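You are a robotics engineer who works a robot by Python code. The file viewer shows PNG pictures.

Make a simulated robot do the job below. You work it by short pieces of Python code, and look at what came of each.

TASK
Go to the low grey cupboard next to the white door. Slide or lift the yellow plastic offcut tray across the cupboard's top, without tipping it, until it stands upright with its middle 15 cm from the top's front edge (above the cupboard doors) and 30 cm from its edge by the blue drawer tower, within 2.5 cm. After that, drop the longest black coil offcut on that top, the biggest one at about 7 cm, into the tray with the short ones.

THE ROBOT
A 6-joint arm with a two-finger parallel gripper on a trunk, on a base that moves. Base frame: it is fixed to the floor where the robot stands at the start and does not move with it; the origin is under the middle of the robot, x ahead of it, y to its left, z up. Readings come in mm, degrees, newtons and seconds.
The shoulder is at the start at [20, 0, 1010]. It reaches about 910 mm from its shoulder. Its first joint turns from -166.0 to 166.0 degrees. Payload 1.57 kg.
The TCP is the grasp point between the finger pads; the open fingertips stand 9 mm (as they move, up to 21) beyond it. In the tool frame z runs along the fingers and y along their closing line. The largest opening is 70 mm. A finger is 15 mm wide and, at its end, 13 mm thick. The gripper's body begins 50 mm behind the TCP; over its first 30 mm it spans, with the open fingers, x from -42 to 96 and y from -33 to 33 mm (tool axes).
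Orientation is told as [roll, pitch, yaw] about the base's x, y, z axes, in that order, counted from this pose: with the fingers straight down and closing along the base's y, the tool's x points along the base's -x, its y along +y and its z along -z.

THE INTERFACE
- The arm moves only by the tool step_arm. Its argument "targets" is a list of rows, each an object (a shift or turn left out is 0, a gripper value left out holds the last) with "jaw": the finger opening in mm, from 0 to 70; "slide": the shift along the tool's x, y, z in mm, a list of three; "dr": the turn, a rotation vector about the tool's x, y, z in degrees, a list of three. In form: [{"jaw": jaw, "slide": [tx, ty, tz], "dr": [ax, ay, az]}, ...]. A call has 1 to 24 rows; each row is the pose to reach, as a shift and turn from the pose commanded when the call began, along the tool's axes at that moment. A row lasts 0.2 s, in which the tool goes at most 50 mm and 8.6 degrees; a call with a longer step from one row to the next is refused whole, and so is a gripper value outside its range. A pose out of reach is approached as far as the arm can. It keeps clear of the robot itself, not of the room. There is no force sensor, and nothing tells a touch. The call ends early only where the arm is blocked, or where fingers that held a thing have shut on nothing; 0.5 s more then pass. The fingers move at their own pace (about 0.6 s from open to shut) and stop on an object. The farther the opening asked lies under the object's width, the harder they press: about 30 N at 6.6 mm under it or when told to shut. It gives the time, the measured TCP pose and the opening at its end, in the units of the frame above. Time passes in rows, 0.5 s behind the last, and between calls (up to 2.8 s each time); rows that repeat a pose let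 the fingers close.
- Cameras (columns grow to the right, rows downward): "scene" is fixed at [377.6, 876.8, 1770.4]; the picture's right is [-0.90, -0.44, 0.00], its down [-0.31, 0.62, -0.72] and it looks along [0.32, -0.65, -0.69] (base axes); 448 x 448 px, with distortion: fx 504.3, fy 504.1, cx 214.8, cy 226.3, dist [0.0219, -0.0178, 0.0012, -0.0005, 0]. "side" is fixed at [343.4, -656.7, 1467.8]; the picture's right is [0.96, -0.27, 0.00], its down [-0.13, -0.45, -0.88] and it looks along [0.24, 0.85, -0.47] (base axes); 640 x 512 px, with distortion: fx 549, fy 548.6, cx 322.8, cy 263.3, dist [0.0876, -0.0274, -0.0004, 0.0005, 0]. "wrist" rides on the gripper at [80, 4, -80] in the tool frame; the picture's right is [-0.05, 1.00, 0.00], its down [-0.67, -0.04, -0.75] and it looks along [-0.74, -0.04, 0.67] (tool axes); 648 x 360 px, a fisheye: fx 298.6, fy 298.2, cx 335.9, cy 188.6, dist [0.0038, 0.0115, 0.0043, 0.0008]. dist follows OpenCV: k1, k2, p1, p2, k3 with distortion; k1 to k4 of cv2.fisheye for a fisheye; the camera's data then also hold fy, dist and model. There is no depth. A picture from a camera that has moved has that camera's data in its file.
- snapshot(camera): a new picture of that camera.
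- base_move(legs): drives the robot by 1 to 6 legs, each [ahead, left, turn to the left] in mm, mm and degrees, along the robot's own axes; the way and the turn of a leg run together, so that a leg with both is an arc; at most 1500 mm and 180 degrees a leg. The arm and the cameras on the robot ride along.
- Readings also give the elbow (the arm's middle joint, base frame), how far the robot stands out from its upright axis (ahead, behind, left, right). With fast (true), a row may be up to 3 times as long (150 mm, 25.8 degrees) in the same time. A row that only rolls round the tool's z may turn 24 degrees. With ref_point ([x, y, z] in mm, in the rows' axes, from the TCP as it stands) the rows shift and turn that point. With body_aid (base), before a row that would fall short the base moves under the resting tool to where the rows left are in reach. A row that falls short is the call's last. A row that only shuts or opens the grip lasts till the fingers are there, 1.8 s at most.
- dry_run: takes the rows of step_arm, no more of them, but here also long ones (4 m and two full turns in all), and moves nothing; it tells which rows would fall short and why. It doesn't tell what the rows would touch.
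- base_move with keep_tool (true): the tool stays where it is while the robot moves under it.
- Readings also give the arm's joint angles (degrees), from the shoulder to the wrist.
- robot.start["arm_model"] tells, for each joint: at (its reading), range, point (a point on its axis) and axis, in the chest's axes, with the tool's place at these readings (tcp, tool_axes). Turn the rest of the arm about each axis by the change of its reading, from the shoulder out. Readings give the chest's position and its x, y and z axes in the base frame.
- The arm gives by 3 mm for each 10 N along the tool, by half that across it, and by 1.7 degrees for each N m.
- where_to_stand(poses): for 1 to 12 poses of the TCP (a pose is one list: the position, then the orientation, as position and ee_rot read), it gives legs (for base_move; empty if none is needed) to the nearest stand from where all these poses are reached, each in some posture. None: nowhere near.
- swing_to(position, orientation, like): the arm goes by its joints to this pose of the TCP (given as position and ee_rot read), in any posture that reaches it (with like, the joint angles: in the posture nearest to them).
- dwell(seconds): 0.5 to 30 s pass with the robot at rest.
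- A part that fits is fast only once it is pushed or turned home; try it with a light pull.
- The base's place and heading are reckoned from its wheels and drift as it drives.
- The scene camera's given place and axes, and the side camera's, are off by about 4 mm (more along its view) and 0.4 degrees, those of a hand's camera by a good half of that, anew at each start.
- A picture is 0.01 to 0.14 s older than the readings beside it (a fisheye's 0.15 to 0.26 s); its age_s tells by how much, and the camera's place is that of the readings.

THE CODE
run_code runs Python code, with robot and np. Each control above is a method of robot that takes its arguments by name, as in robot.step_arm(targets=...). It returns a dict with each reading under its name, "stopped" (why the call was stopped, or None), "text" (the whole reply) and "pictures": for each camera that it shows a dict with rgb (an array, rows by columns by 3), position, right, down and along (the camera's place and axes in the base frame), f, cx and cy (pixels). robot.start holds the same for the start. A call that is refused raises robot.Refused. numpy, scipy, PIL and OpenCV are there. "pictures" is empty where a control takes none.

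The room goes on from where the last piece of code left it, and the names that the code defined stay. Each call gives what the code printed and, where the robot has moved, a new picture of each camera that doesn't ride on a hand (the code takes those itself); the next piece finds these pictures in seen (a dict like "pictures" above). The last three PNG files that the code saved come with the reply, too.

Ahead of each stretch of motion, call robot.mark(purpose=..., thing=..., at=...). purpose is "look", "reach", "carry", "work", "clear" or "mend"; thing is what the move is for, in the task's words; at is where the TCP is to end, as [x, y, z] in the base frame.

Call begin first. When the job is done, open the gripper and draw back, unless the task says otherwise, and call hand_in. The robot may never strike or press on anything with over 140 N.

Request:
begin()

```text
The code runs in /workdir/runs/start0.
time: 0.0
position: [347.8, 201.4, 1295.2]
ee_rot: [0.0, 0.0, -0.1]
width: 70.0
joint angles: [-31.4, 0.8, 0.0, 76.5, 0.0, 102.6, 31.4]
elbow: [56.8, 24.3, 1372.7]
robot x, y, heading: [1.4, 0.7, -0.1]
stands out: [402.0, 326.0, 285.0, 285.0]
chest position: [0.0, 1.1, 1008.8]
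chest axes: [[1.0, 0.0, -0.0007], [0.0, 1.0, -0.0013], [0.0007, 0.0013, 1.0]]
at 0 s; pictures: scene, side
```

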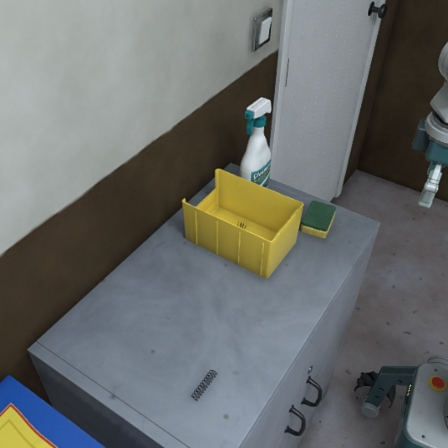

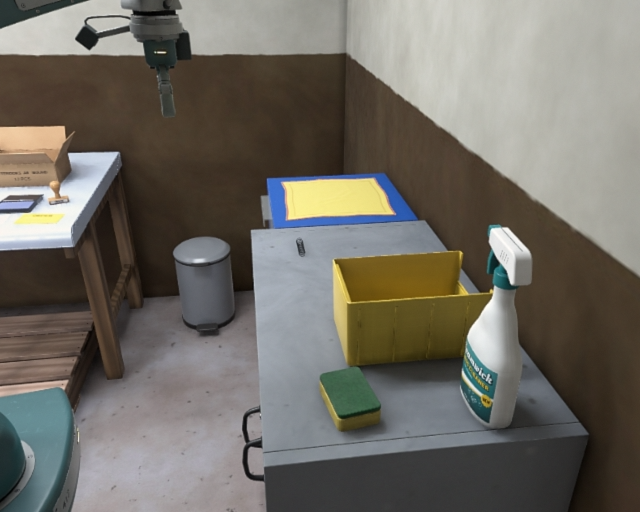

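```python
import cv2, json
from PIL import Image
s=robot.start
for k,v in s.items():
    if k!='pictures': print(k, v)
for c,p in s['pictures'].items():
    print(c,{k:(v if k!='rgb' else v.shape) for k,v in p.items()})
w=robot.snapshot(camera='wrist')
print(w['text'])
print({k:(v if k!='rgb' else v.shape) for k,v in w['pictures']['wrist'].items()})
def up(rgb,name,sc=3,box=None):
    if box: rgb=rgb[box[1]:box[3],box[0]:box[2]]
    Image.fromarray(cv2.resize(rgb,None,fx=sc,fy=sc,interpolation=cv2.INTER_CUBIC)).save(name)
up(s['pictures']['scene']['rgb'],'a.png',3)
up(s['pictures']['side']['rgb'],'b.png',2)
up(w['pictures']['wrist']['rgb'],'c.png',2)
```

```text
stopped None
text time: 0.0
position: [347.8, 201.4, 1295.2]
ee_rot: [0.0, 0.0, -0.1]
width: 70.0
joint angles: [-31.4, 0.8, 0.0, 76.5, 0.0, 102.6, 31.4]
elbow: [56.8, 24.3, 1372.7]
robot x, y, heading: [1.4, 0.7, -0.1]
stands out: [402.0, 326.0, 285.0, 285.0]
chest position: [0.0, 1.1, 1008.8]
chest axes: [[1.0, 0.0, -0.0007], [0.0, 1.0, -0.0013], [0.0007, 0.0013, 1.0]]
time 0.0
position [347.8, 201.4, 1295.2]
ee_rot [0.0, 0.0, -0.1]
width 70.0
joint angles [-31.4, 0.8, 0.0, 76.5, 0.0, 102.6, 31.4]
elbow [56.8, 24.3, 1372.7]
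robot x, y, heading [1.4, 0.7, -0.1]
stands out [402.0, 326.0, 285.0, 285.0]
chest position [0.0, 1.1, 1008.8]
chest axes [[1.0, 0.0, -0.0007], [0.0, 1.0, -0.0013], [0.0007, 0.0013, 1.0]]
arm_model {'at': [-31.42, 0.78, 0.0, 76.51, 0.0, 102.64, 31.43], 'range': [[-164.0, 164.0], [-84.0, 118.0], [0.0, 0.0], [2.0, 147.0], [-164.0, 164.0], [-115.0, 115.0], [-172.0, 172.0]], 'point': [[19.4, -1.1, -166.4], [19.3, -1.3, 1.1], [20.5, -0.7, 109.8], [55.7, 20.6, 362.8], [143.8, 74.4, 425.2], [346.3, 198.1, 479.1], [346.5, 198.2, 409.1]], 'axis': [[0.0007, 0.0013, -1.0], [-0.5213, 0.8534, 0.0007], [0.0, 0.0, 0.0], [-0.5213, 0.8534, 0.0007], [0.8323, 0.5083, 0.2213], [-0.5213, 0.8534, 0.0007], [0.0018, 0.0019, -1.0]], 'slides': [False, False, False, False, False, False, False], 'tcp': [346.7, 198.5, 288.0], 'tool_axes': [[-1.0, 0.0002, -0.0018], [0.0002, 1.0, 0.0019], [0.0018, 0.0019, -1.0]]}
scene {'position': array([ 377.6,  876.8, 1770.4]), 'right': array([-0.8965, -0.443 ,  0.    ]), 'down': array([-0.3062,  0.6196, -0.7227]), 'along': array([ 0.3202, -0.6479, -0.6911]), 'f': 504.3, 'cx': 214.8, 'cy': 226.3, 'fy': 504.1, 'dist': array([ 0.0219, -0.0178,  0.0012, -0.0005,  0.    ]), 'model': 'radial', 'age_s': 0.037, 'rgb': (448, 448, 3)}
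wrist {'position': array([ 269. ,  206.8, 1374.9]), 'right': array([ 0.0529,  0.9986, -0.0011]), 'down': array([ 0.666 , -0.0344,  0.7453]), 'along': array([ 0.7442, -0.0402, -0.6668]), 'f': 298.6, 'cx': 335.9, 'cy': 188.6, 'fy': 298.2, 'dist': array([0.0038, 0.0115, 0.0043, 0.0008]), 'model': 'fisheye', 'age_s': 0.253, 'rgb': (360, 648, 3)}
side {'position': array([ 343.4, -656.7, 1467.8]), 'right': array([ 0.962 , -0.2731,  0.    ]), 'down': array([-0.128 , -0.451 , -0.8833]), 'along': array([ 0.2412,  0.8497, -0.4688]), 'f': 549.0, 'cx': 322.8, 'cy': 263.3, 'fy': 548.6, 'dist': array([ 0.0876, -0.0274, -0.0004,  0.0005,  0.    ]), 'model': 'radial', 'age_s': 0.051, 'rgb': (512, 640, 3)}
taken
{'position': array([ 269. ,  206.8, 1374.9]), 'right': array([ 0.0529,  0.9986, -0.0011]), 'down': array([ 0.666 , -0.0344,  0.7453]), 'along': array([ 0.7442, -0.0402, -0.6668]), 'f': 298.6, 'cx': 335.9, 'cy': 188.6, 'fy': 298.2, 'dist': array([0.0038, 0.0115, 0.0043, 0.0008]), 'model': 'fisheye', 'age_s': 0.253, 'rgb': (360, 648, 3)}
at 0 s; pictures: a.png, b.png, c.png
```

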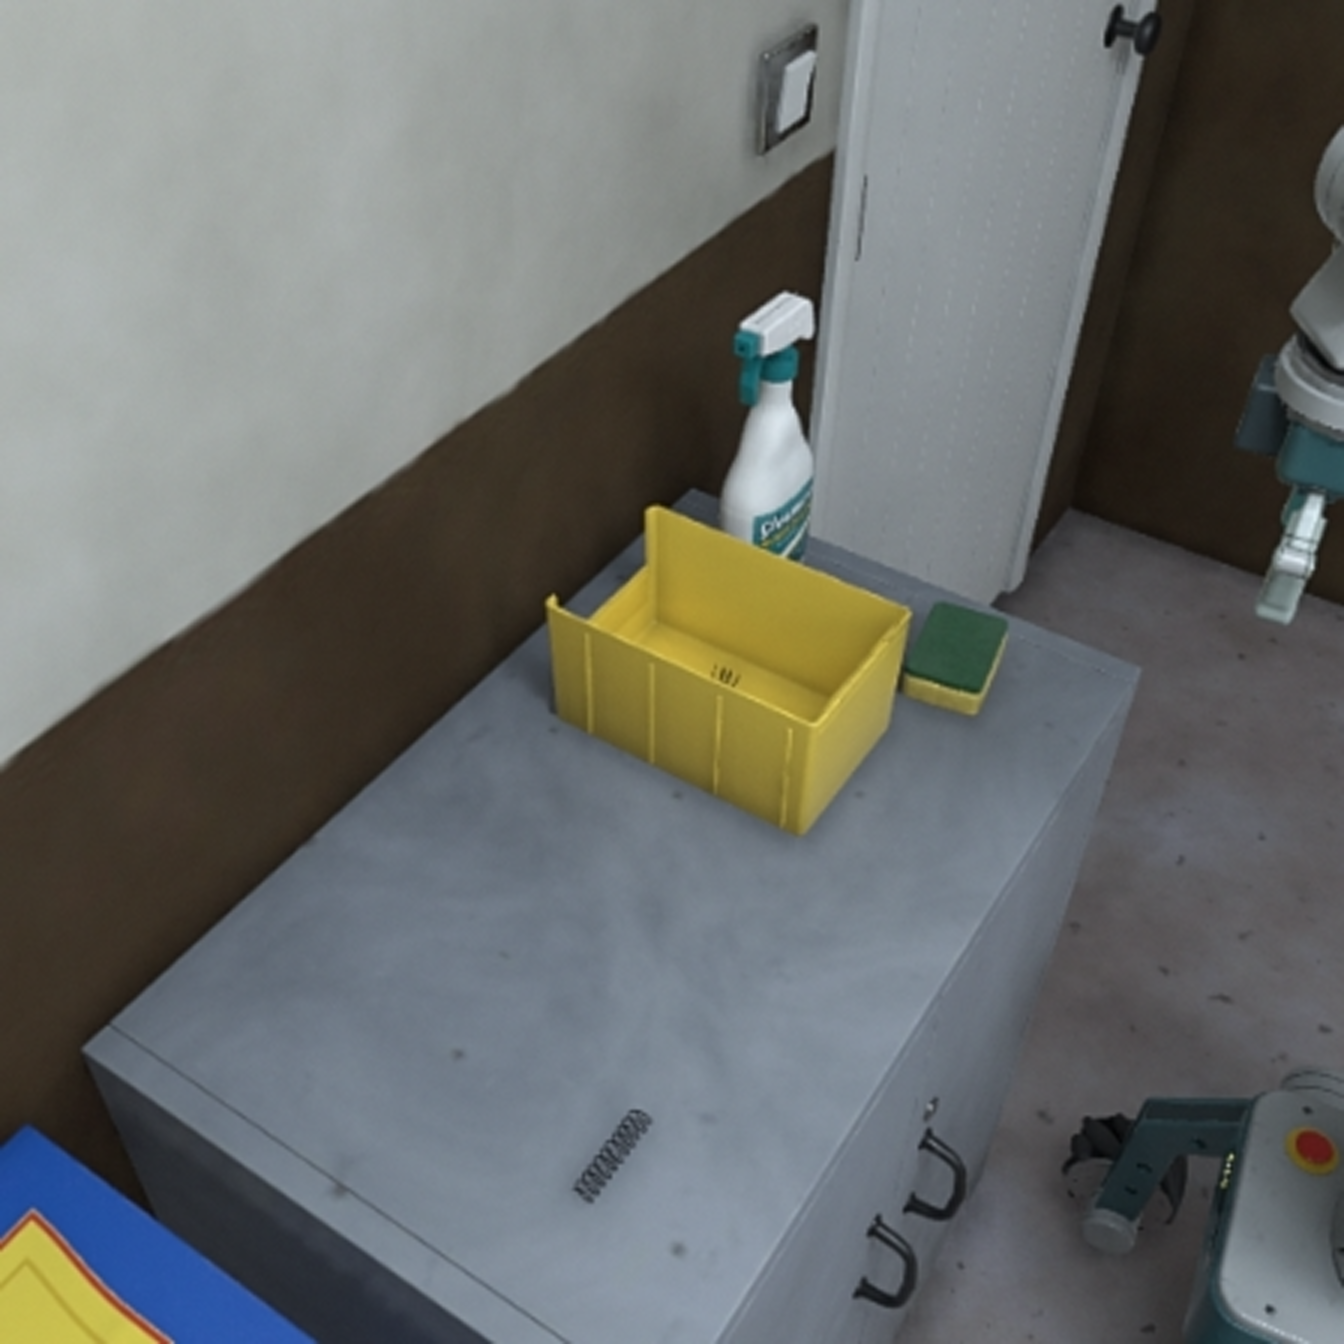

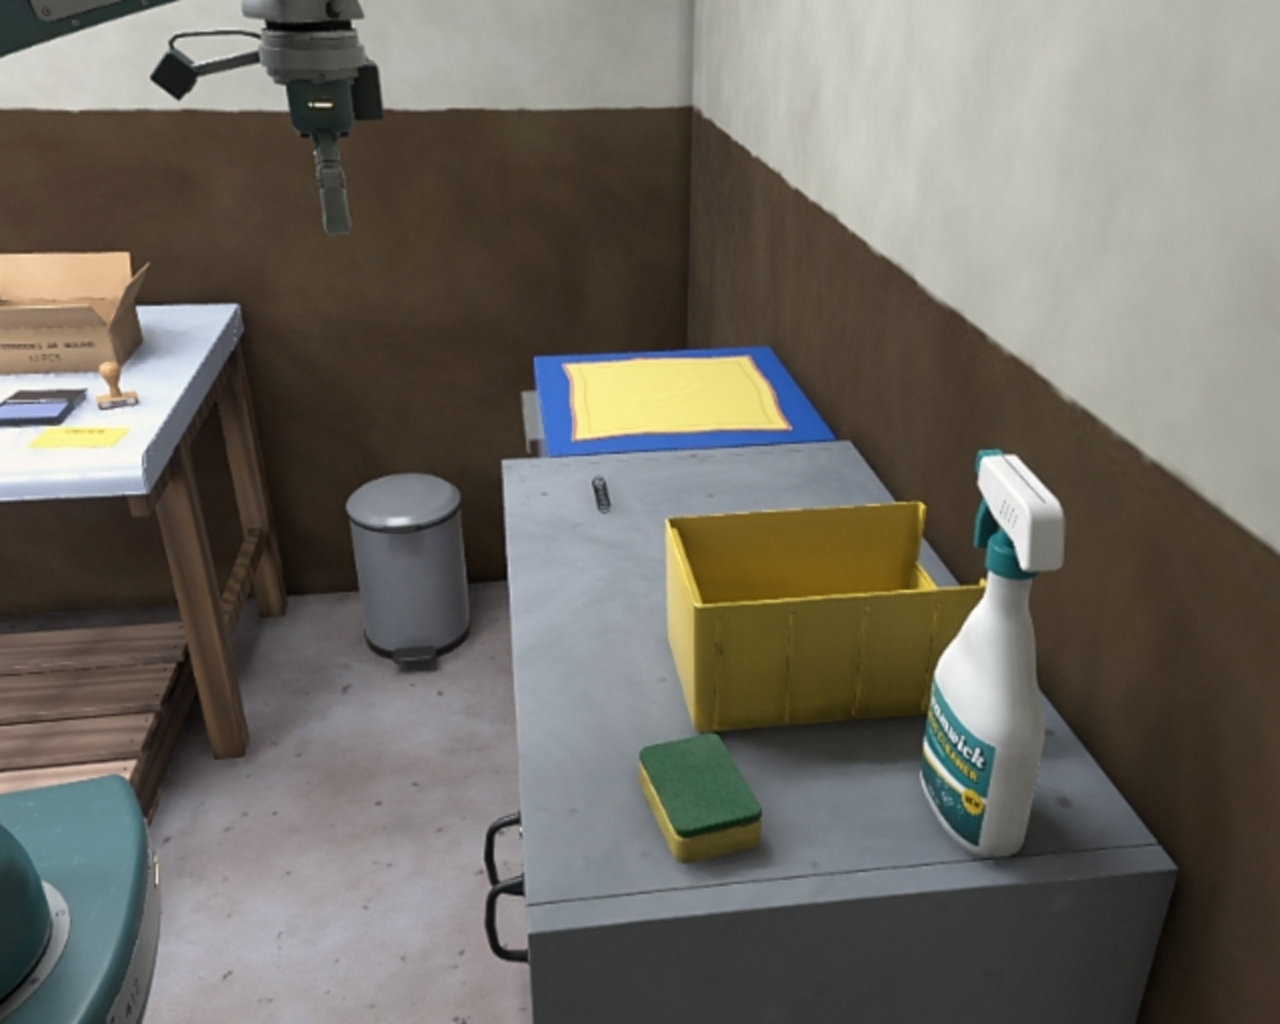

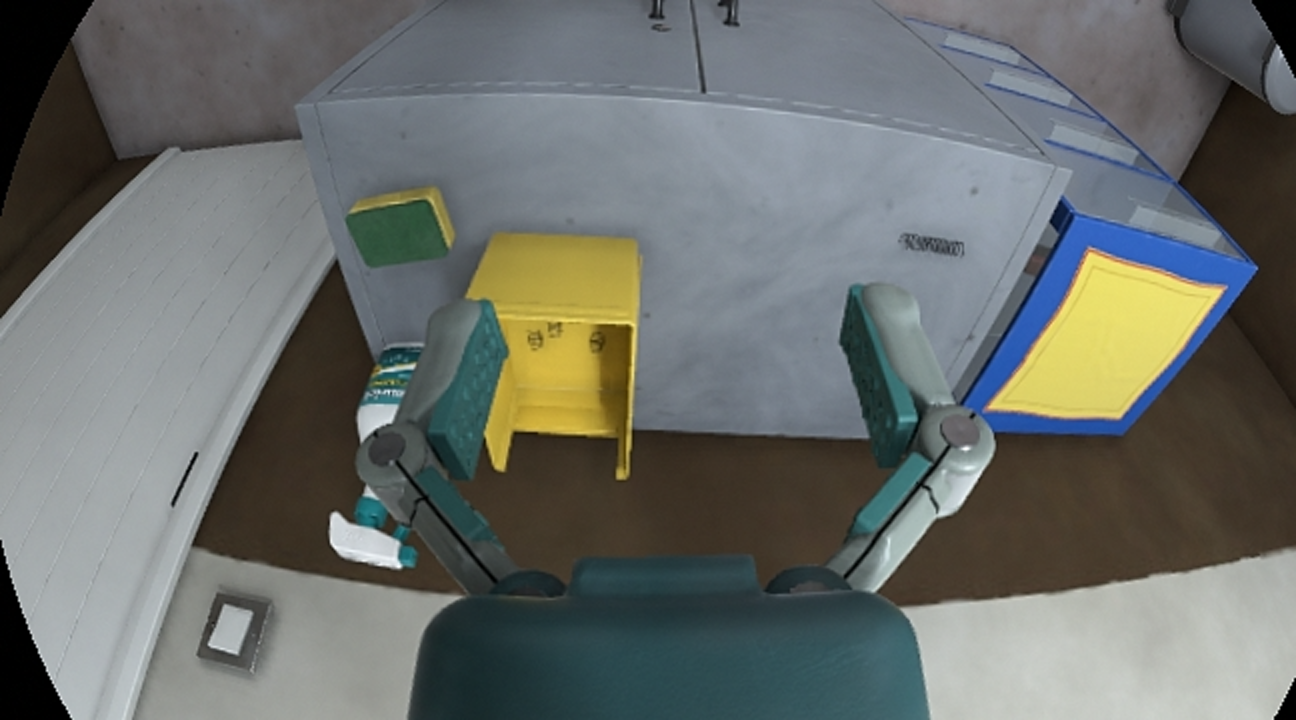

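```python
from scipy.optimize import least_squares
from scipy.spatial.transform import Rotation as Rot
def KM(p): return np.array([[p['f'],0,p['cx']],[0,p['fy'],p['cy']],[0,0,1.]])
def RM(p):
    R=np.array([p['right'],p['down'],p['along']],float)
    u,_,vt=np.linalg.svd(R); return u@vt
def ray(p,uv):
    a=np.array(uv,float).reshape(1,1,2)
    if p['model']=='fisheye': n=cv2.fisheye.undistortPoints(a,KM(p),np.array(p['dist'],float))
    else: n=cv2.undistortPoints(a,KM(p),np.array(p['dist'],float))
    d=RM(p).T@np.array([n[0,0,0],n[0,0,1],1.]); return np.array(p['position'],float),d/np.linalg.norm(d)
def proj(p,X):
    X=np.atleast_2d(np.array(X,float)); c=(X-p['position'])@RM(p).T
    if p['model']=='fisheye':
        r=np.hypot(c[:,0],c[:,1]); th=np.arctan2(r,c[:,2]); k=p['dist']
        td=th*(1+k[0]*th**2+k[1]*th**4+k[2]*th**6+k[3]*th**8)
        return np.c_[p['cx']+p['f']*td*c[:,0]/r,p['cy']+p['fy']*td*c[:,1]/r]
    return cv2.projectPoints(c,np.zeros(3),np.zeros(3),KM(p),np.array(p['dist'],float))[0][:,0]
def onz(p,uv,z):
    o,d=ray(p,uv); return o+d*(z-o[2])/d[2]
def tri(*obs):
    A=np.zeros((3,3));b=np.zeros(3)
    for p,uv in obs:
        o,d=ray(p,uv);M=np.eye(3)-np.outer(d,d);A+=M;b+=M@o
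    X=np.linalg.solve(A,b)
    return X.round(1),[ (proj(p,X)[0]-uv).round(1).tolist() for p,uv in obs]
SC,SI,W0=s['pictures']['scene'],s['pictures']['side'],w['pictures']['wrist']
def U(x,y,k): return np.array([(x+.5)/k-.5,(y+.5)/k-.5])
print('front right',tri((SC,U(1141,668,3)),(SI,U(528,934,2)),(W0,U(296,105,2))))
print('back right',tri((SC,U(692,489,3)),(SI,U(1177,868,2))))
print('back left',tri((SC,U(82,1049,3)),(SI,U(849,440,2))))
print('front left',tri((SI,U(502,460,2)),(W0,U(1072,170,2))))
print('coil',tri((SC,U(612,1155,3)),(SI,U(601,494,2)),(W0,U(932,244,2))))
print('tray top near left',tri((SC,U(813,727,3)),(SI,U(668,519,2)),(W0,U(637,321,2))))
print('tray top near right',tri((SC,U(909,609,3)),(SI,U(696,606,2))))
print('tray top far left',tri((SC,U(549,599,3)),(SI,U(922,503,2)),(W0,U(626,478,2))))
print('tray top far right',tri((SC,U(652,506,3)),(W0,U(497,471,2))))
print('tray bot near left',tri((SC,U(803,836,3)),(W0,U(638,239,2))))
print('tray bot near right',tri((SI,U(697,731,2)),(W0,U(494,234,2))))
def crop(p,box,sc,name,pts=None,step=10):
    rgb=p['rgb'] if isinstance(p,dict) else p
    im=cv2.resize(np.ascontiguousarray(rgb[box[1]:box[3],box[0]:box[2]]),None,fx=sc,fy=sc,interpolation=cv2.INTER_CUBIC)
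    f=lambda u,v:(int(round((u-box[0]+.5)*sc-.5)),int(round((v-box[1]+.5)*sc-.5)))
    for u in range(-(-box[0]//step)*step,box[2],step):
        x=f(u,0)[0];cv2.line(im,(x,0),(x,8),(255,0,0),1);cv2.putText(im,str(u),(x-12,20),0,.35,(255,0,0),1)
    for v in range(-(-box[1]//step)*step,box[3],step):
        y=f(0,v)[1];cv2.line(im,(0,y),(8,y),(255,0,0),1);cv2.putText(im,str(v),(10,y+4),0,.35,(255,0,0),1)
    if pts is not None:
        for u,v in pts: cv2.circle(im,f(u,v),1,(255,0,255),-1)
    Image.fromarray(im).save(name)
crop(SC,(170,150,320,290),8,'a.png')
crop(SI,(320,230,510,380),7,'b.png')
crop(W0,(215,105,345,250),8,'c.png')
```

```text
front right (array([ 411.3, -143.9,  896.6]), [[1.8, -0.4], [1.4, 0.5], [1.7, 0.5]])
back right (array([ 858. , -200.9,  894.4]), [[0.7, 0.8], [1.9, -1.1]])
back left (array([959.1, 541.1, 896.3]), [[0.5, 0.5], [0.5, -0.3]])
front left (array([510.9, 591.1, 900.4]), [[-0.2, 0.2], [0.0, 0.4]])
coil (array([606.9, 455. , 903.2]), [[1.1, -0.6], [0.9, 0.8], [1.6, 0.3]])
tray top near left (array([ 597.5,  162.4, 1019.4]), [[1.3, 0.0], [0.9, 0.7], [1.3, 0.9]])
tray top near right (array([ 577.8,   19.2, 1021.7]), [[1.1, 0.8], [1.8, -0.8]])
tray top far left (array([ 826.3,  127.7, 1022.2]), [[1.2, 0.2], [1.4, -0.2], [0.9, -0.0]])
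tray top far right (array([ 815.3,  -21. , 1016.3]), [[-0.0, -0.9], [0.5, -0.8]])
tray bot near left (array([601.3, 155.3, 894. ]), [[-0.0, -0.1], [0.0, -0.1]])
tray bot near right (array([577.4,  16.4, 902.8]), [[0.0, -0.0], [-0.0, -0.0]])
at 0 s; pictures: a.png, b.png, c.png
```

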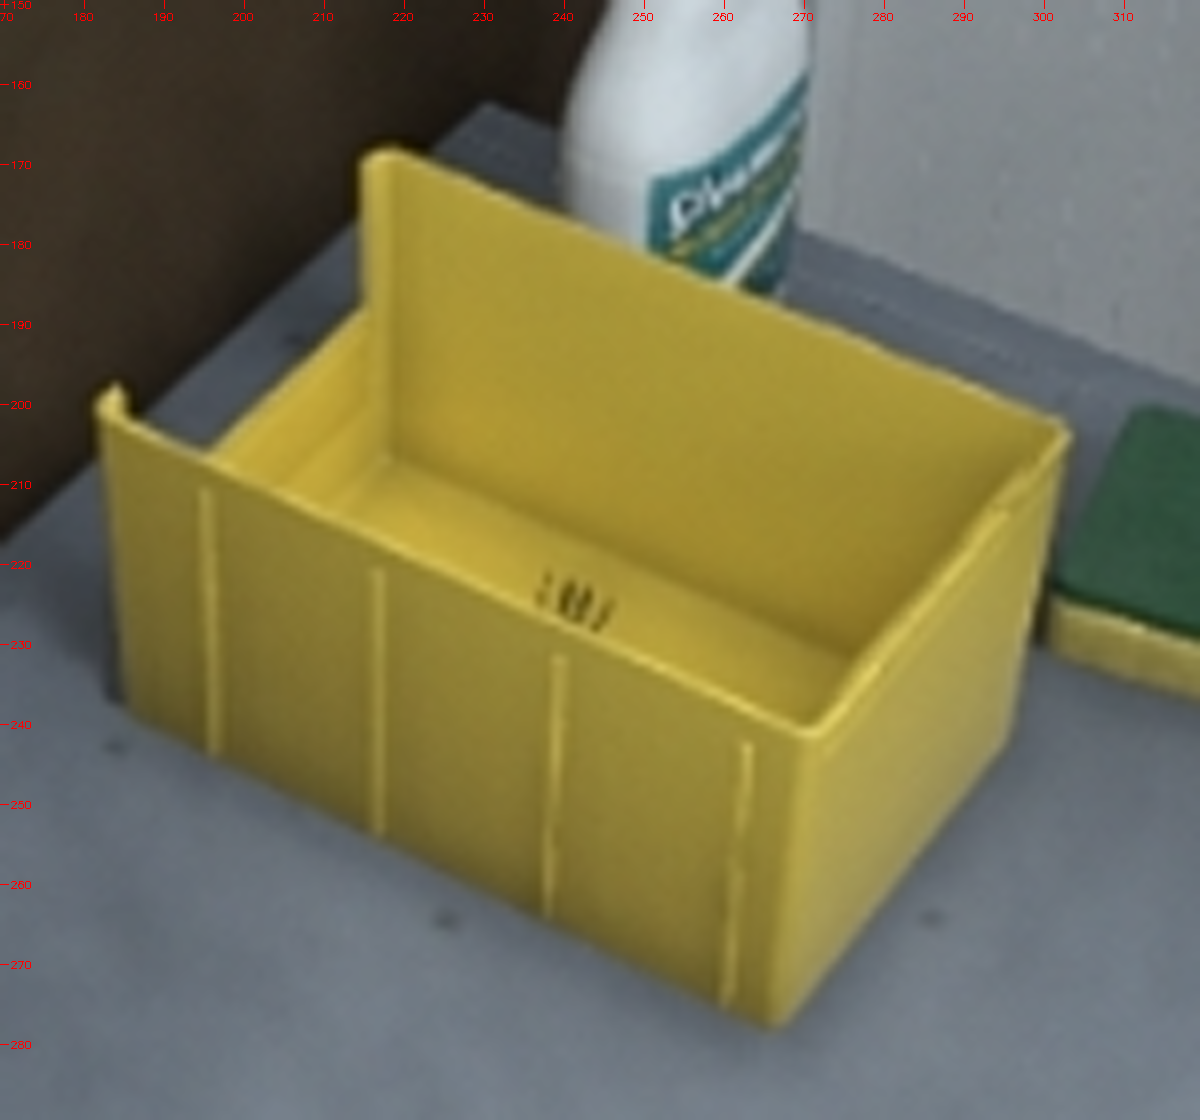

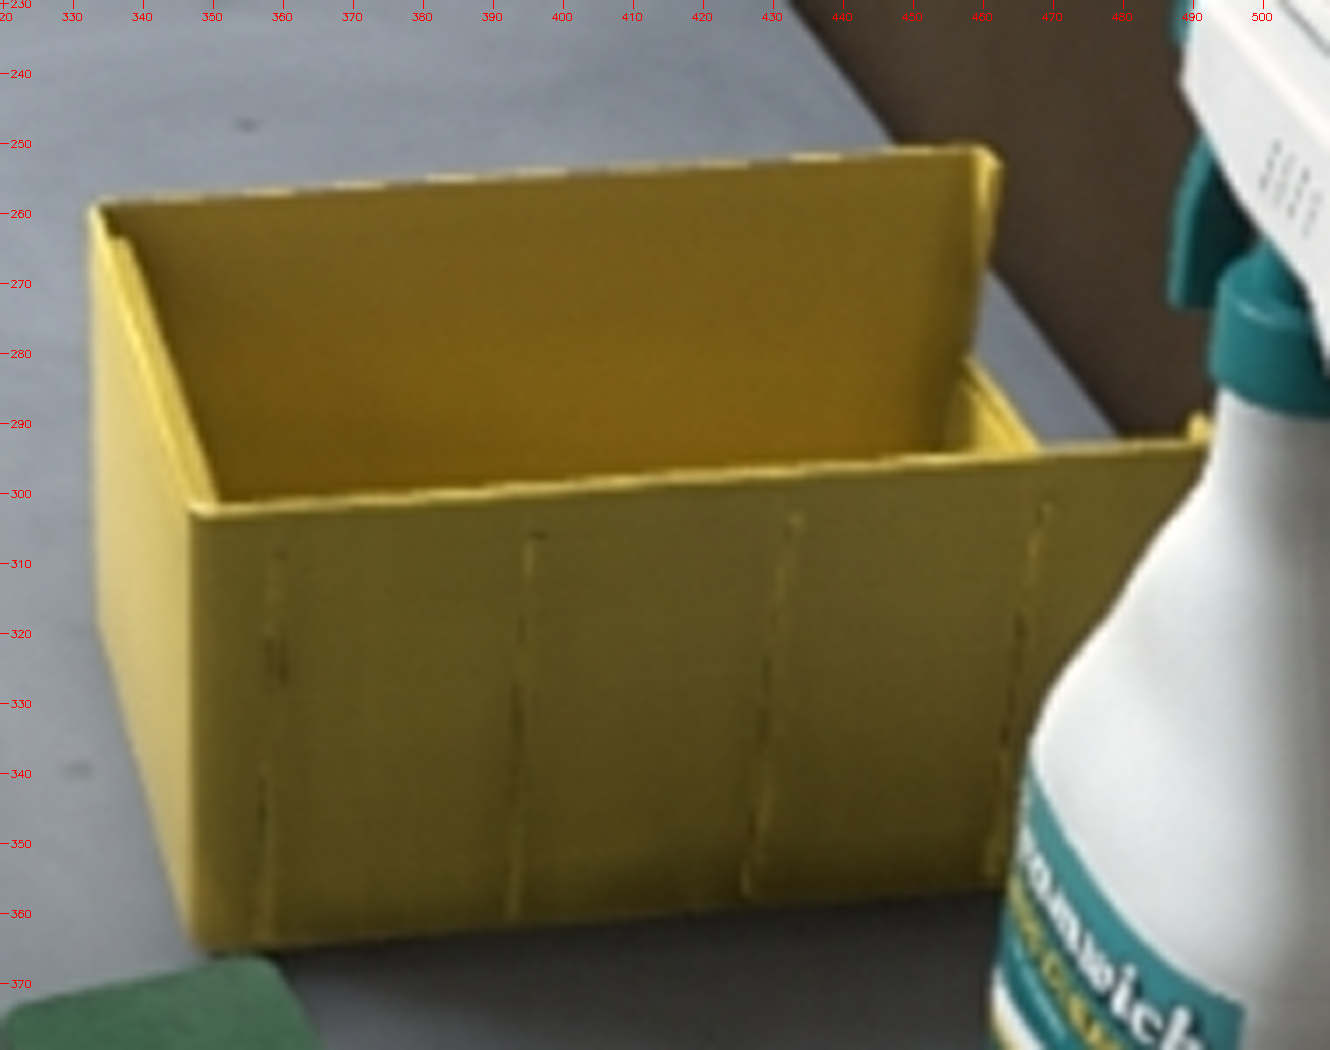

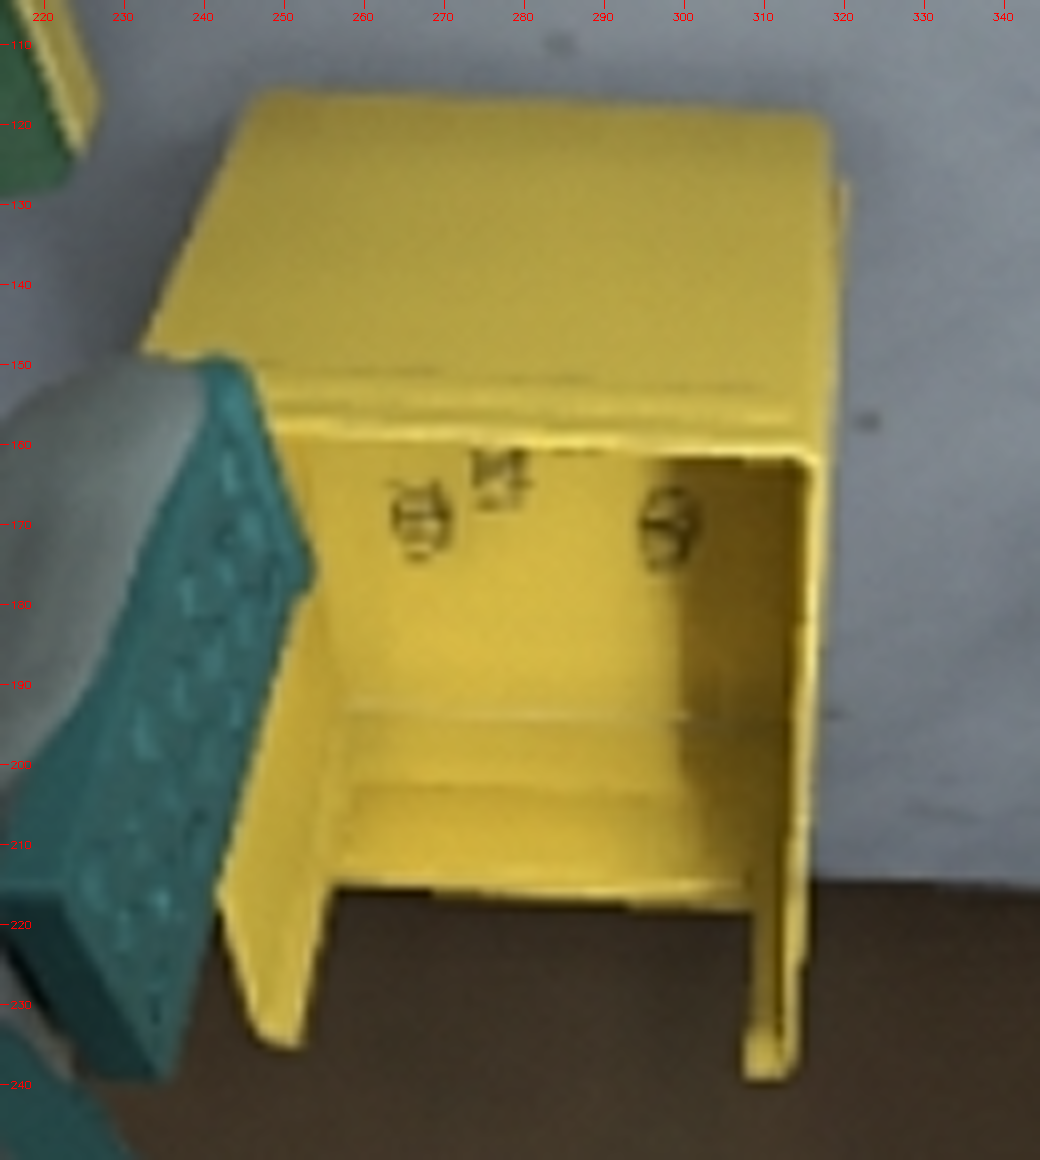

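```python
def ortho(p,z,x0,x1,y0,y1,res):
    xs=np.arange(x1,x0,-res);ys=np.arange(y1,y0,-res)
    X,Y=np.meshgrid(xs,ys,indexing='ij')
    uv=proj(p,np.c_[X.ravel(),Y.ravel(),np.full(X.size,z)]).reshape(*X.shape,2).astype(np.float32)
    return cv2.remap(p['rgb'],uv[...,0],uv[...,1],cv2.INTER_CUBIC)
def tiles(items,name,r=14,sc=10,n=4):
    ims=[]
    for p,(u,v) in items:
        u=int(round(u));v=int(round(v));H,Wd=p['rgb'].shape[:2]
        u=min(max(u,r),Wd-r);v=min(max(v,r),H-r)
        crop(p,(u-r,v-r,u+r,v+r),sc,'/tmp/t.png',step=5); ims.append(np.array(Image.open('/tmp/t.png')))
    while len(ims)%n: ims.append(ims[0]*0)
    Image.fromarray(np.vstack([np.hstack(ims[i:i+n]) for i in range(0,len(ims),n)])).save(name)
tiles([(SC,U(1141,668,3)),(SI,U(528,934,2)),(W0,U(296,105,2)),(SC,U(692,489,3)),(SI,U(1177,868,2)),(SC,U(82,1049,3)),(SI,U(849,440,2)),(SI,U(502,460,2)),(W0,U(1072,170,2))],'a.png',n=3,sc=12)
tiles([(SC,U(612,1155,3)),(SI,U(601,494,2)),(W0,U(932,244,2))],'b.png',r=22,n=3)
Image.fromarray(np.vstack([ortho(p,897,380,1000,-240,640,1.25) for p in (SC,SI,W0)])).save('c.png')
```

```text
at 0 s; pictures: t.png, b.png, c.png
```

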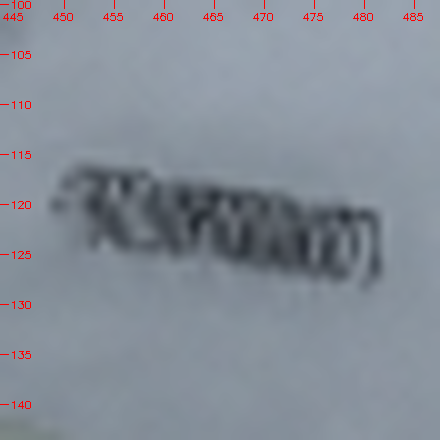

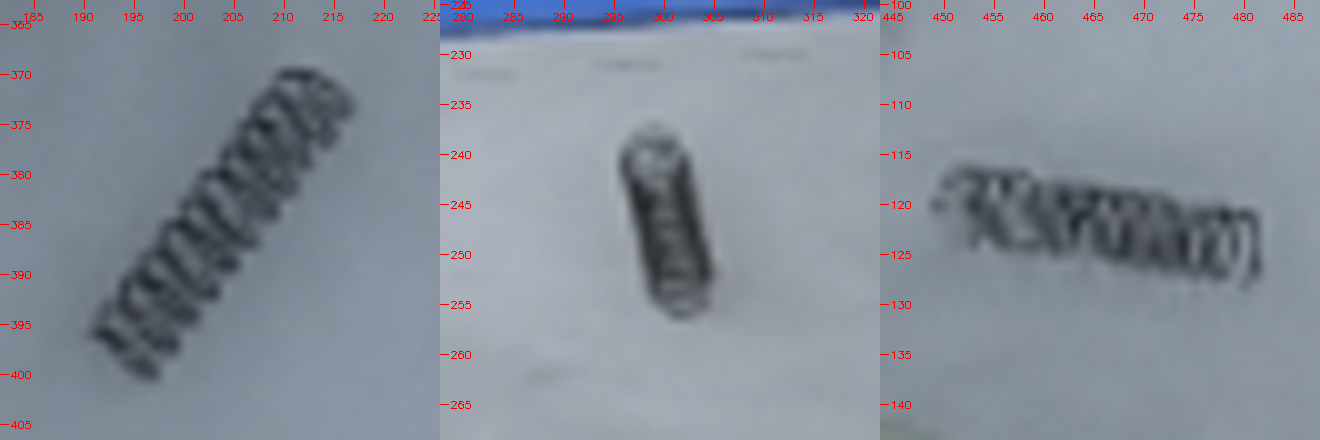

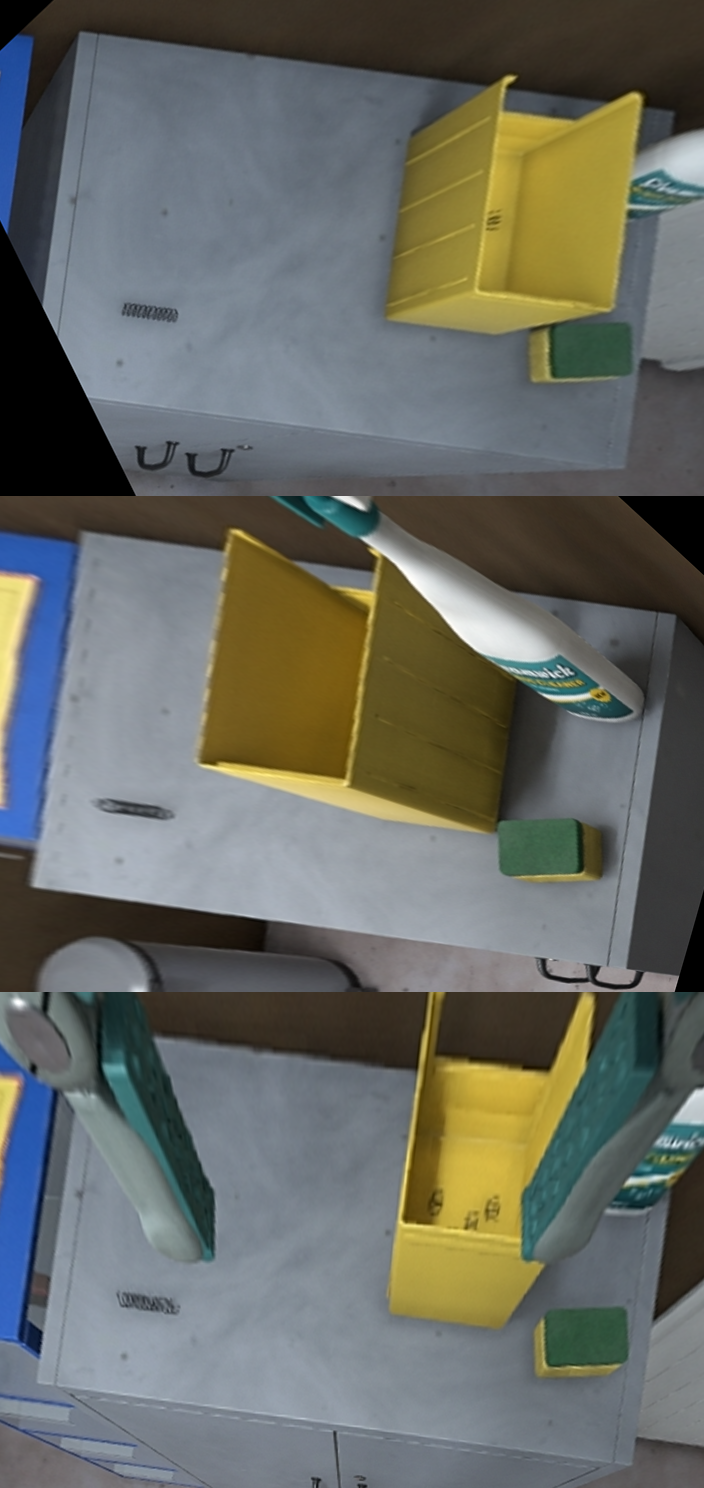

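```python
def spot(p,uv,r=3):
    g=p['rgb'].astype(float).mean(2);u,v=np.round(uv).astype(int)
    a=g[v-r:v+r+1,u-r:u+r+1];d=np.clip(np.median(a)-a-2,0,None)
    yy,xx=np.mgrid[v-r:v+r+1,u-r:u+r+1];return np.array([(d*xx).sum(),(d*yy).sum()])/d.sum()
cams=[SC,SI,W0]
corn={'FR':[(0,U(1141,668,3)),(1,U(528,934,2)),(2,U(296,105,2))],'BR':[(0,(230.5,162)),(1,U(1177,868,2))],
 'BL':[(0,U(82,1049,3)),(1,U(849,440,2))],'FL':[(1,U(502,460,2)),(2,U(1072,170,2))]}
spots=[[(0,spot(SC,U(678,1249,3))),(1,spot(SI,U(544,494,2))),(2,spot(W0,U(974,190,2)))],
 [(0,spot(SC,U(458,1054,3))),(1,spot(SI,(355,247.3)))],
 [(0,spot(SC,(286,264))),(1,spot(SI,(330.5,339.5))),(2,spot(W0,(284.6,110)))],
 [(0,spot(SC,(225.4,264.5))),(2,spot(W0,(323,157.2)))]]
free=[[(0,(213,372)),(1,(302,253)),(2,(450.5,120))],[(0,(194,397.5)),(1,(299,240.5)),(2,(481,124.5))]]
# tray outer corners (a: 0 near,1 far; b: 1 left,0 right; top)
trc=[((0,1,1),[(0,(271,242)),(1,(332.2,258.3)),(2,(318.3,160.3))]),((0,0,1),[(0,(303.8,202.5)),(1,(347,303.3))]),
     ((1,1,1),[(0,(181,200.3)),(1,(461.5,250)),(2,(314.6,239.6))]),((1,0,1),[(0,(216.8,166.8)),(2,(246.8,235.3))]),
     ((0,1,0),[(0,(267,278.7)),(2,(318.5,118.5))]),((0,0,0),[(0,(296,242)),(1,(347,366)),(2,(246.7,115.5))])]
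def adj(p,d):
    q=dict(p);R=Rot.from_rotvec(np.radians(d[3:])).as_matrix()
    q['position']=np.array(p['position'])+d[:3]
    for k in('right','down','along'):q[k]=R@p[k]
    return q
def ax(a): a=np.radians(a);return np.array([np.cos(a),np.sin(a),0]),np.array([-np.sin(a),np.cos(a),0])
def res(x):
    cs=[adj(cams[i],x[6*i:6*i+6]) for i in range(3)];r=[]
    r+=list(x[:18]/np.array([4,4,4,.35,.35,.35]*2+[2.3,2.3,2.3,.25,.25,.25]))
    FL=x[18:21];u,v=ax(x[21]);D,L=x[22:24]
    P={'FL':FL,'FR':FL-L*v,'BL':FL+D*u,'BR':FL+D*u-L*v}
    def add(X,o,sg):
        for c,uv in o:r.extend((proj(cs[c],X)[0]-uv)/sg)
    for k,o in corn.items():add(P[k],o,.6)
    C=np.r_[x[24:26],FL[2]];a,b=ax(x[26]);l,wd,h=x[27:30]
    for (i,j,k),o in trc:add(C+(i-.5)*l*a+(j-.5)*wd*b+[0,0,k*h],o,.7)
    for i,o in enumerate(spots):add(np.r_[x[30+2*i:32+2*i],FL[2]],o,.35)
    for i,o in enumerate(free):add(x[38+3*i:41+3*i],o,.8)
    return np.array(r)
x0=np.r_[np.zeros(18),511,591,897,-7.7,450,745,703,72,-8,235,145,125,np.ravel([onz(SC,o[0][1],897)[:2] for o in spots]),604,420,905,610,490,905]
f=least_squares(res,x0);x=f.x;sd=np.sqrt(np.diag(np.linalg.inv(f.jac.T@f.jac)))
np.set_printoptions(suppress=True,precision=2,linewidth=150)
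print(x[:18].reshape(3,6));print('top',x[18:24],sd[18:24]);print('tray',x[24:30],sd[24:30]);print(x[30:38]);print('coil',x[38:],np.linalg.norm(x[38:41]-x[41:44]));print('rms',np.sqrt(np.mean(f.fun**2)),np.abs(f.fun).max())
BA=x.copy()
FL=x[18:21];uu,vv=ax(x[21]);GOAL=FL+150*uu-300*vv;print('goal',GOAL)
TC=np.r_[x[24:26],FL[2]];ta,tb=ax(x[26]);TL,TW,TH=x[27:30]
SCa=adj(SC,x[:6])
for uv in [(263,242.5),(239.5,231.5),(217,220.7),(195.2,210.7)]:
    o,d=ray(SCa,uv);t=((TC+tb*(TW/2+1)-o)@tb)/(d@tb);X=o+t*d;print('rib',(X-TC)@ta,X[2])
R0=np.diag([-1.,1,-1])
def RR(e): return Rot.from_euler('xyz',e,degrees=True).as_matrix()@R0
def row(p0,Ra,p,Rb,jaw=None):
    d={'slide':(Ra.T@(np.array(p)-p0)).tolist(),'dr':np.degrees(Rot.from_matrix(Ra.T@Rb).as_rotvec()).tolist()}
    if jaw is not None:d['jaw']=float(jaw)
    return d
p0=np.array(s['position']);Ra=RR(s['ee_rot'])
for du,pit in[(0,0),(-8,-8),(-8,-12),(-65,0),(-65,-6)]:
    G=TC+tb*(TW/2-1.5)+du*ta+[0,0,TH-8]
    print(du,pit,G,RR([0,pit,x[26]])[:,2],robot.dry_run(targets=[row(p0,Ra,G+[0,0,50],RR([0,pit,x[26]])),row(p0,Ra,G,RR([0,pit,x[26]]))])['text'])
```

```text
[[ 1.89 -1.48 -1.65 -0.04  0.39 -0.29]
 [ 0.49 -1.68 -0.71 -0.    0.06  0.17]
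 [-0.79  1.04  0.78  0.2   0.33  0.14]]
top [508.52 597.69 896.87  -7.78 446.79 748.73] [2.86 3.   3.03 0.17 2.02 2.93]
tray [697.91  73.8   -7.79 233.82 146.73 124.02] [2.72 2.34 0.24 1.31 1.08 0.85]
[540.41 488.9  727.19 432.38 570.9   96.04 694.31 157.84]
coil [598.09 422.35 902.63 605.33 487.55 906.36] 65.71039754621319
rms 0.8447205765388056 2.4995012151561014
goal [616.51 280.13 896.87]
rib -99.34327507534633 1008.3507367151653
rib -41.10063111790481 1008.7392869552039
rib 17.08854846855015 1009.9404353059346
rib 75.82614731677413 1009.7406725106057
0 0 [ 707.65  145.   1012.89] [ 0.  0. -1.] would fall short: row 1, 2 (row 1: the arm is stretched; short by 36.0 mm and 1.0 degrees; no clear posture reaches the last pose from here; it does with the base 100.0 mm ahead and 0.0 to the left; it does with the tool turned by [18.0, -24.0, 0.0] degrees about the base axes; with body_aid the robot looks for a place from which the rows are in reach)
-8 -8 [ 699.72  146.08 1012.89] [ 0.14 -0.02 -0.99] every row is in reach
-8 -12 [ 699.72  146.08 1012.89] [ 0.21 -0.03 -0.98] every row is in reach
-65 0 [ 643.25  153.8  1012.89] [ 0.  0. -1.] every row is in reach
-65 -6 [ 643.25  153.8  1012.89] [ 0.1  -0.01 -0.99] every row is in reach
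at 0 s; pictures: scene, side
```

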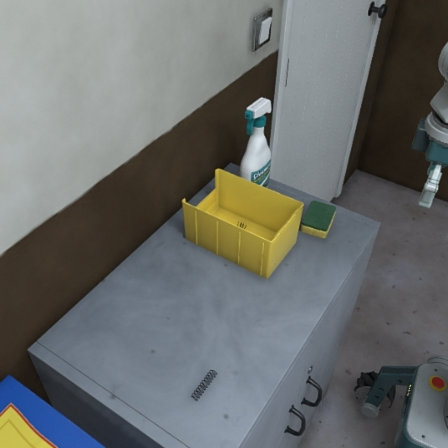

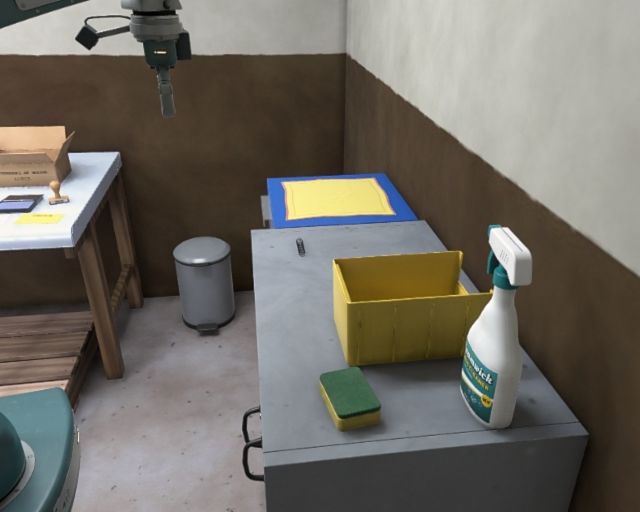

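```python
cmdP=np.array(s['position'],float);cmdR=RR(s['ee_rot']);cmdJ=70.
def bez(P,t):
    P=[np.array(p,float) for p in P]
    while len(P)>1:P=[(1-t)*a+t*b for a,b in zip(P[:-1],P[1:])]
    return P[0]
def plan(ctrl,R1,n,jaw=None,rw=(0,1),jw=(0,1)):
    pts=np.array([bez([cmdP]+list(ctrl),t) for t in np.linspace(0,1,400)])
    S=np.r_[0,np.cumsum(np.linalg.norm(np.diff(pts,axis=0),axis=1))]
    rv=Rot.from_matrix(cmdR.T@R1).as_rotvec();out=[]
    sm=lambda t:(lambda t:t*t*(3-2*t))(min(max(t,0),1))
    for i in range(1,n+1):
        t=i/n;p=np.array([np.interp(sm(t)*S[-1],S,pts[:,k]) for k in range(3)])
        R=cmdR@Rot.from_rotvec(rv*sm((t-rw[0])/(rw[1]-rw[0]))).as_matrix()
        j=None if jaw is None else (jaw if t>=jw[0] else None)
        out.append((p,R,j))
    return out
def torows(pl): return [row(cmdP,cmdR,p,R,j) for p,R,j in pl]
def steps(pl):
    P=[cmdP]+[a[0] for a in pl];Rs=[cmdR]+[a[1] for a in pl]
    return max(np.linalg.norm(b-a) for a,b in zip(P,P[1:])),max(np.degrees(Rot.from_matrix(a.T@b).magnitude()) for a,b in zip(Rs,Rs[1:]))
def go(pl):
    global cmdP,cmdR,last
    last=robot.step_arm(targets=torows(pl));print(last['text'],'\nstopped',last['stopped'])
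    cmdP,cmdR=pl[-1][0].copy(),pl[-1][1].copy();print('cmd',cmdP,list(last['pictures']));return last
YAW=BA[26];RG=RR([0,-10,YAW])
G=TC+tb*(TW/2-1.5)-12*ta+[0,0,TH-8]
PRE=G-RG[:,2]*50
pl=plan([PRE-RG[:,2]*130-[60,0,0],PRE],RG,15,jaw=40,jw=(.4,1));print(steps(pl))
d=robot.dry_run(targets=torows(pl));print(d['text'])
if 'every row' in d['text']:
    robot.mark(purpose='reach',thing='yellow plastic offcut tray',at=G.round(1).tolist())
    go(pl)
    W1=robot.snapshot(camera='wrist')['pictures']['wrist']
    def rim(C,a=ta,b=tb,z=TH):
        c=[C+i*TL/2*a+j*TW/2*b+[0,0,z] for i,j in[(1,1),(-1,1),(-1,-1),(1,-1)]]
        return np.vstack([np.linspace(p,q,30) for p,q in zip(c,c[1:])])
    crop(W1,(0,0,648,360),2,'a.png',pts=proj(W1,rim(TC)),step=50)
```

```text
(np.float64(42.0727823795463), np.float64(1.2588353567162969))
every row is in reach
time: 4.1
position: [686.7, 148.7, 1063.8]
ee_rot: [0.0, -9.9, -7.5]
width: 39.5
joint angles: [-13.4, 46.9, 0.0, 45.1, -3.5, 78.6, 21.4]
elbow: [302.4, 67.9, 1229.1]
joints allow a turn about the tool's z of: [150.0, -190.0]
robot x, y, heading: [1.4, 0.7, -0.1]
stands out: [719.0, 325.0, 285.0, 285.0]
chest position: [1.6, 1.4, 1008.4]
chest axes: [[1.0, 0.0, -0.0018], [0.0, 1.0, -0.0013], [0.0018, 0.0013, 1.0]] 
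stopped None
cmd [ 687.16  147.8  1062.13] []
at 4 s; pictures: scene, side, a.png
```

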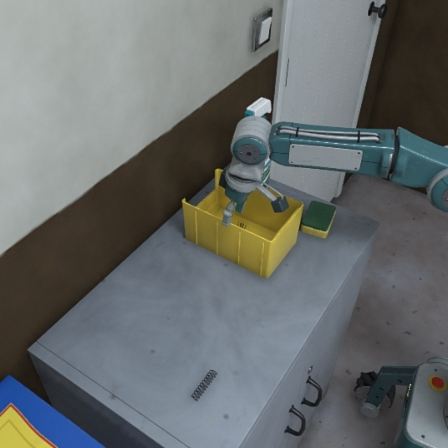

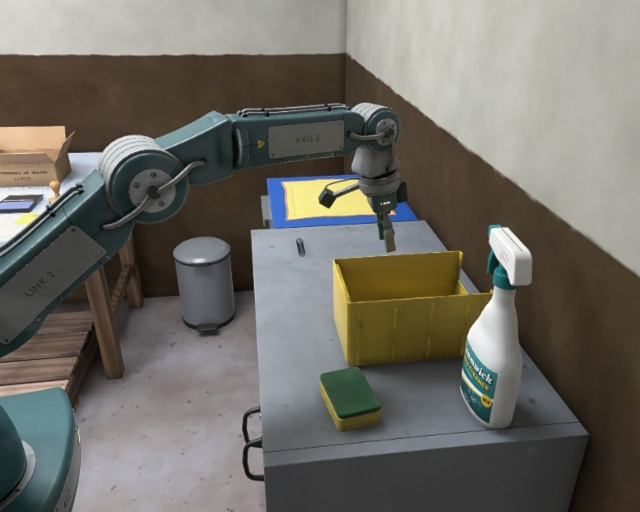

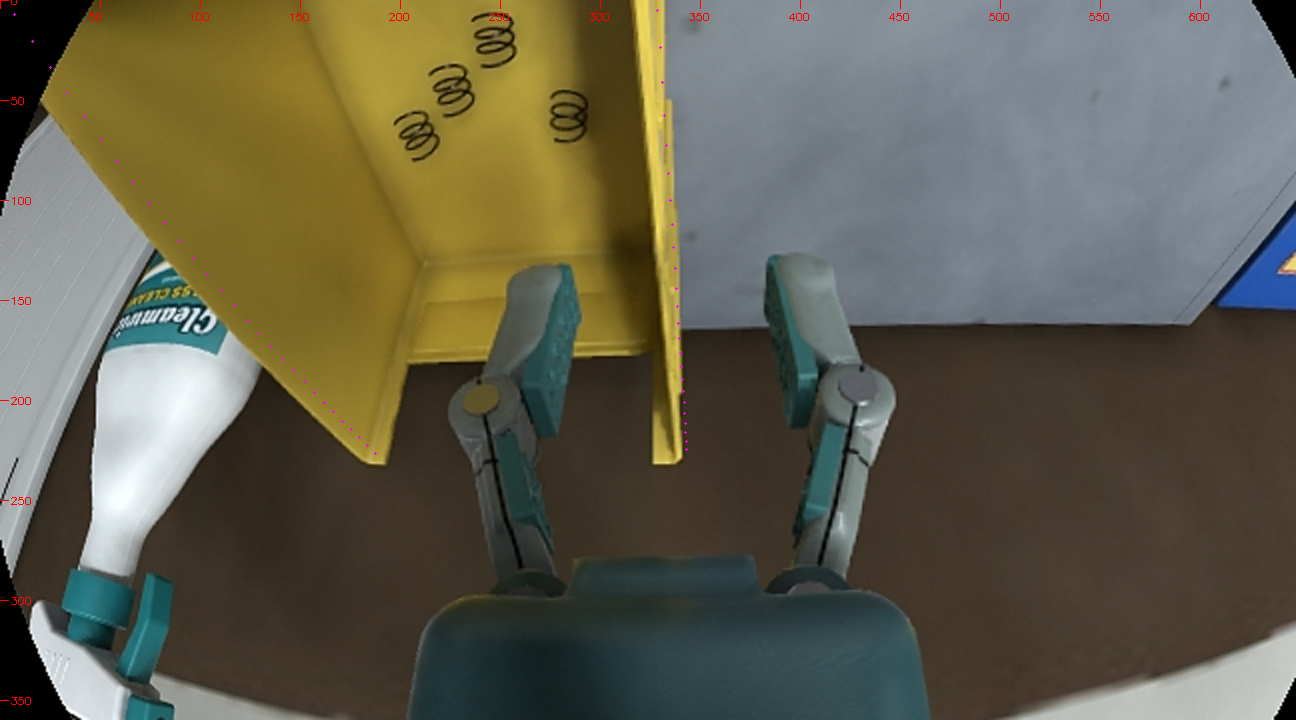

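```python
G1=G-1.2*tb
pl=plan([G1],RG,5);pl.append((G1,RG,0))
robot.mark(purpose='reach',thing='yellow plastic offcut tray',at=G1.round(1).tolist())
go(pl)
W2=robot.snapshot(camera='wrist')['pictures']['wrist']
crop(W2,(0,0,648,360),2,'a.png',pts=proj(W2,rim(TC)),step=50)
S2=robot.snapshot(camera='side')['pictures']['side']
crop(S2,(300,160,540,400),4,'b.png',pts=proj(adj(S2,BA[6:12]),rim(TC)),step=20)
```

```text
time: 6.6
position: [695.6, 145.9, 1015.4]
ee_rot: [-0.2, -9.8, -7.5]
width: 3.1
joint angles: [-13.1, 49.0, 0.0, 49.2, -3.8, 72.6, 21.5]
elbow: [308.7, 66.3, 1219.5]
joints allow a turn about the tool's z of: [150.0, -190.0]
robot x, y, heading: [1.4, 0.7, -0.1]
stands out: [728.0, 325.0, 285.0, 285.0]
chest position: [1.6, 1.4, 1008.4]
chest axes: [[1.0, 0.0, -0.0018], [0.0, 1.0, -0.0013], [0.0018, 0.0013, 1.0]] 
stopped None
cmd [ 695.6   145.43 1012.89] []
at 7 s; pictures: scene, side, a.png, b.png
```

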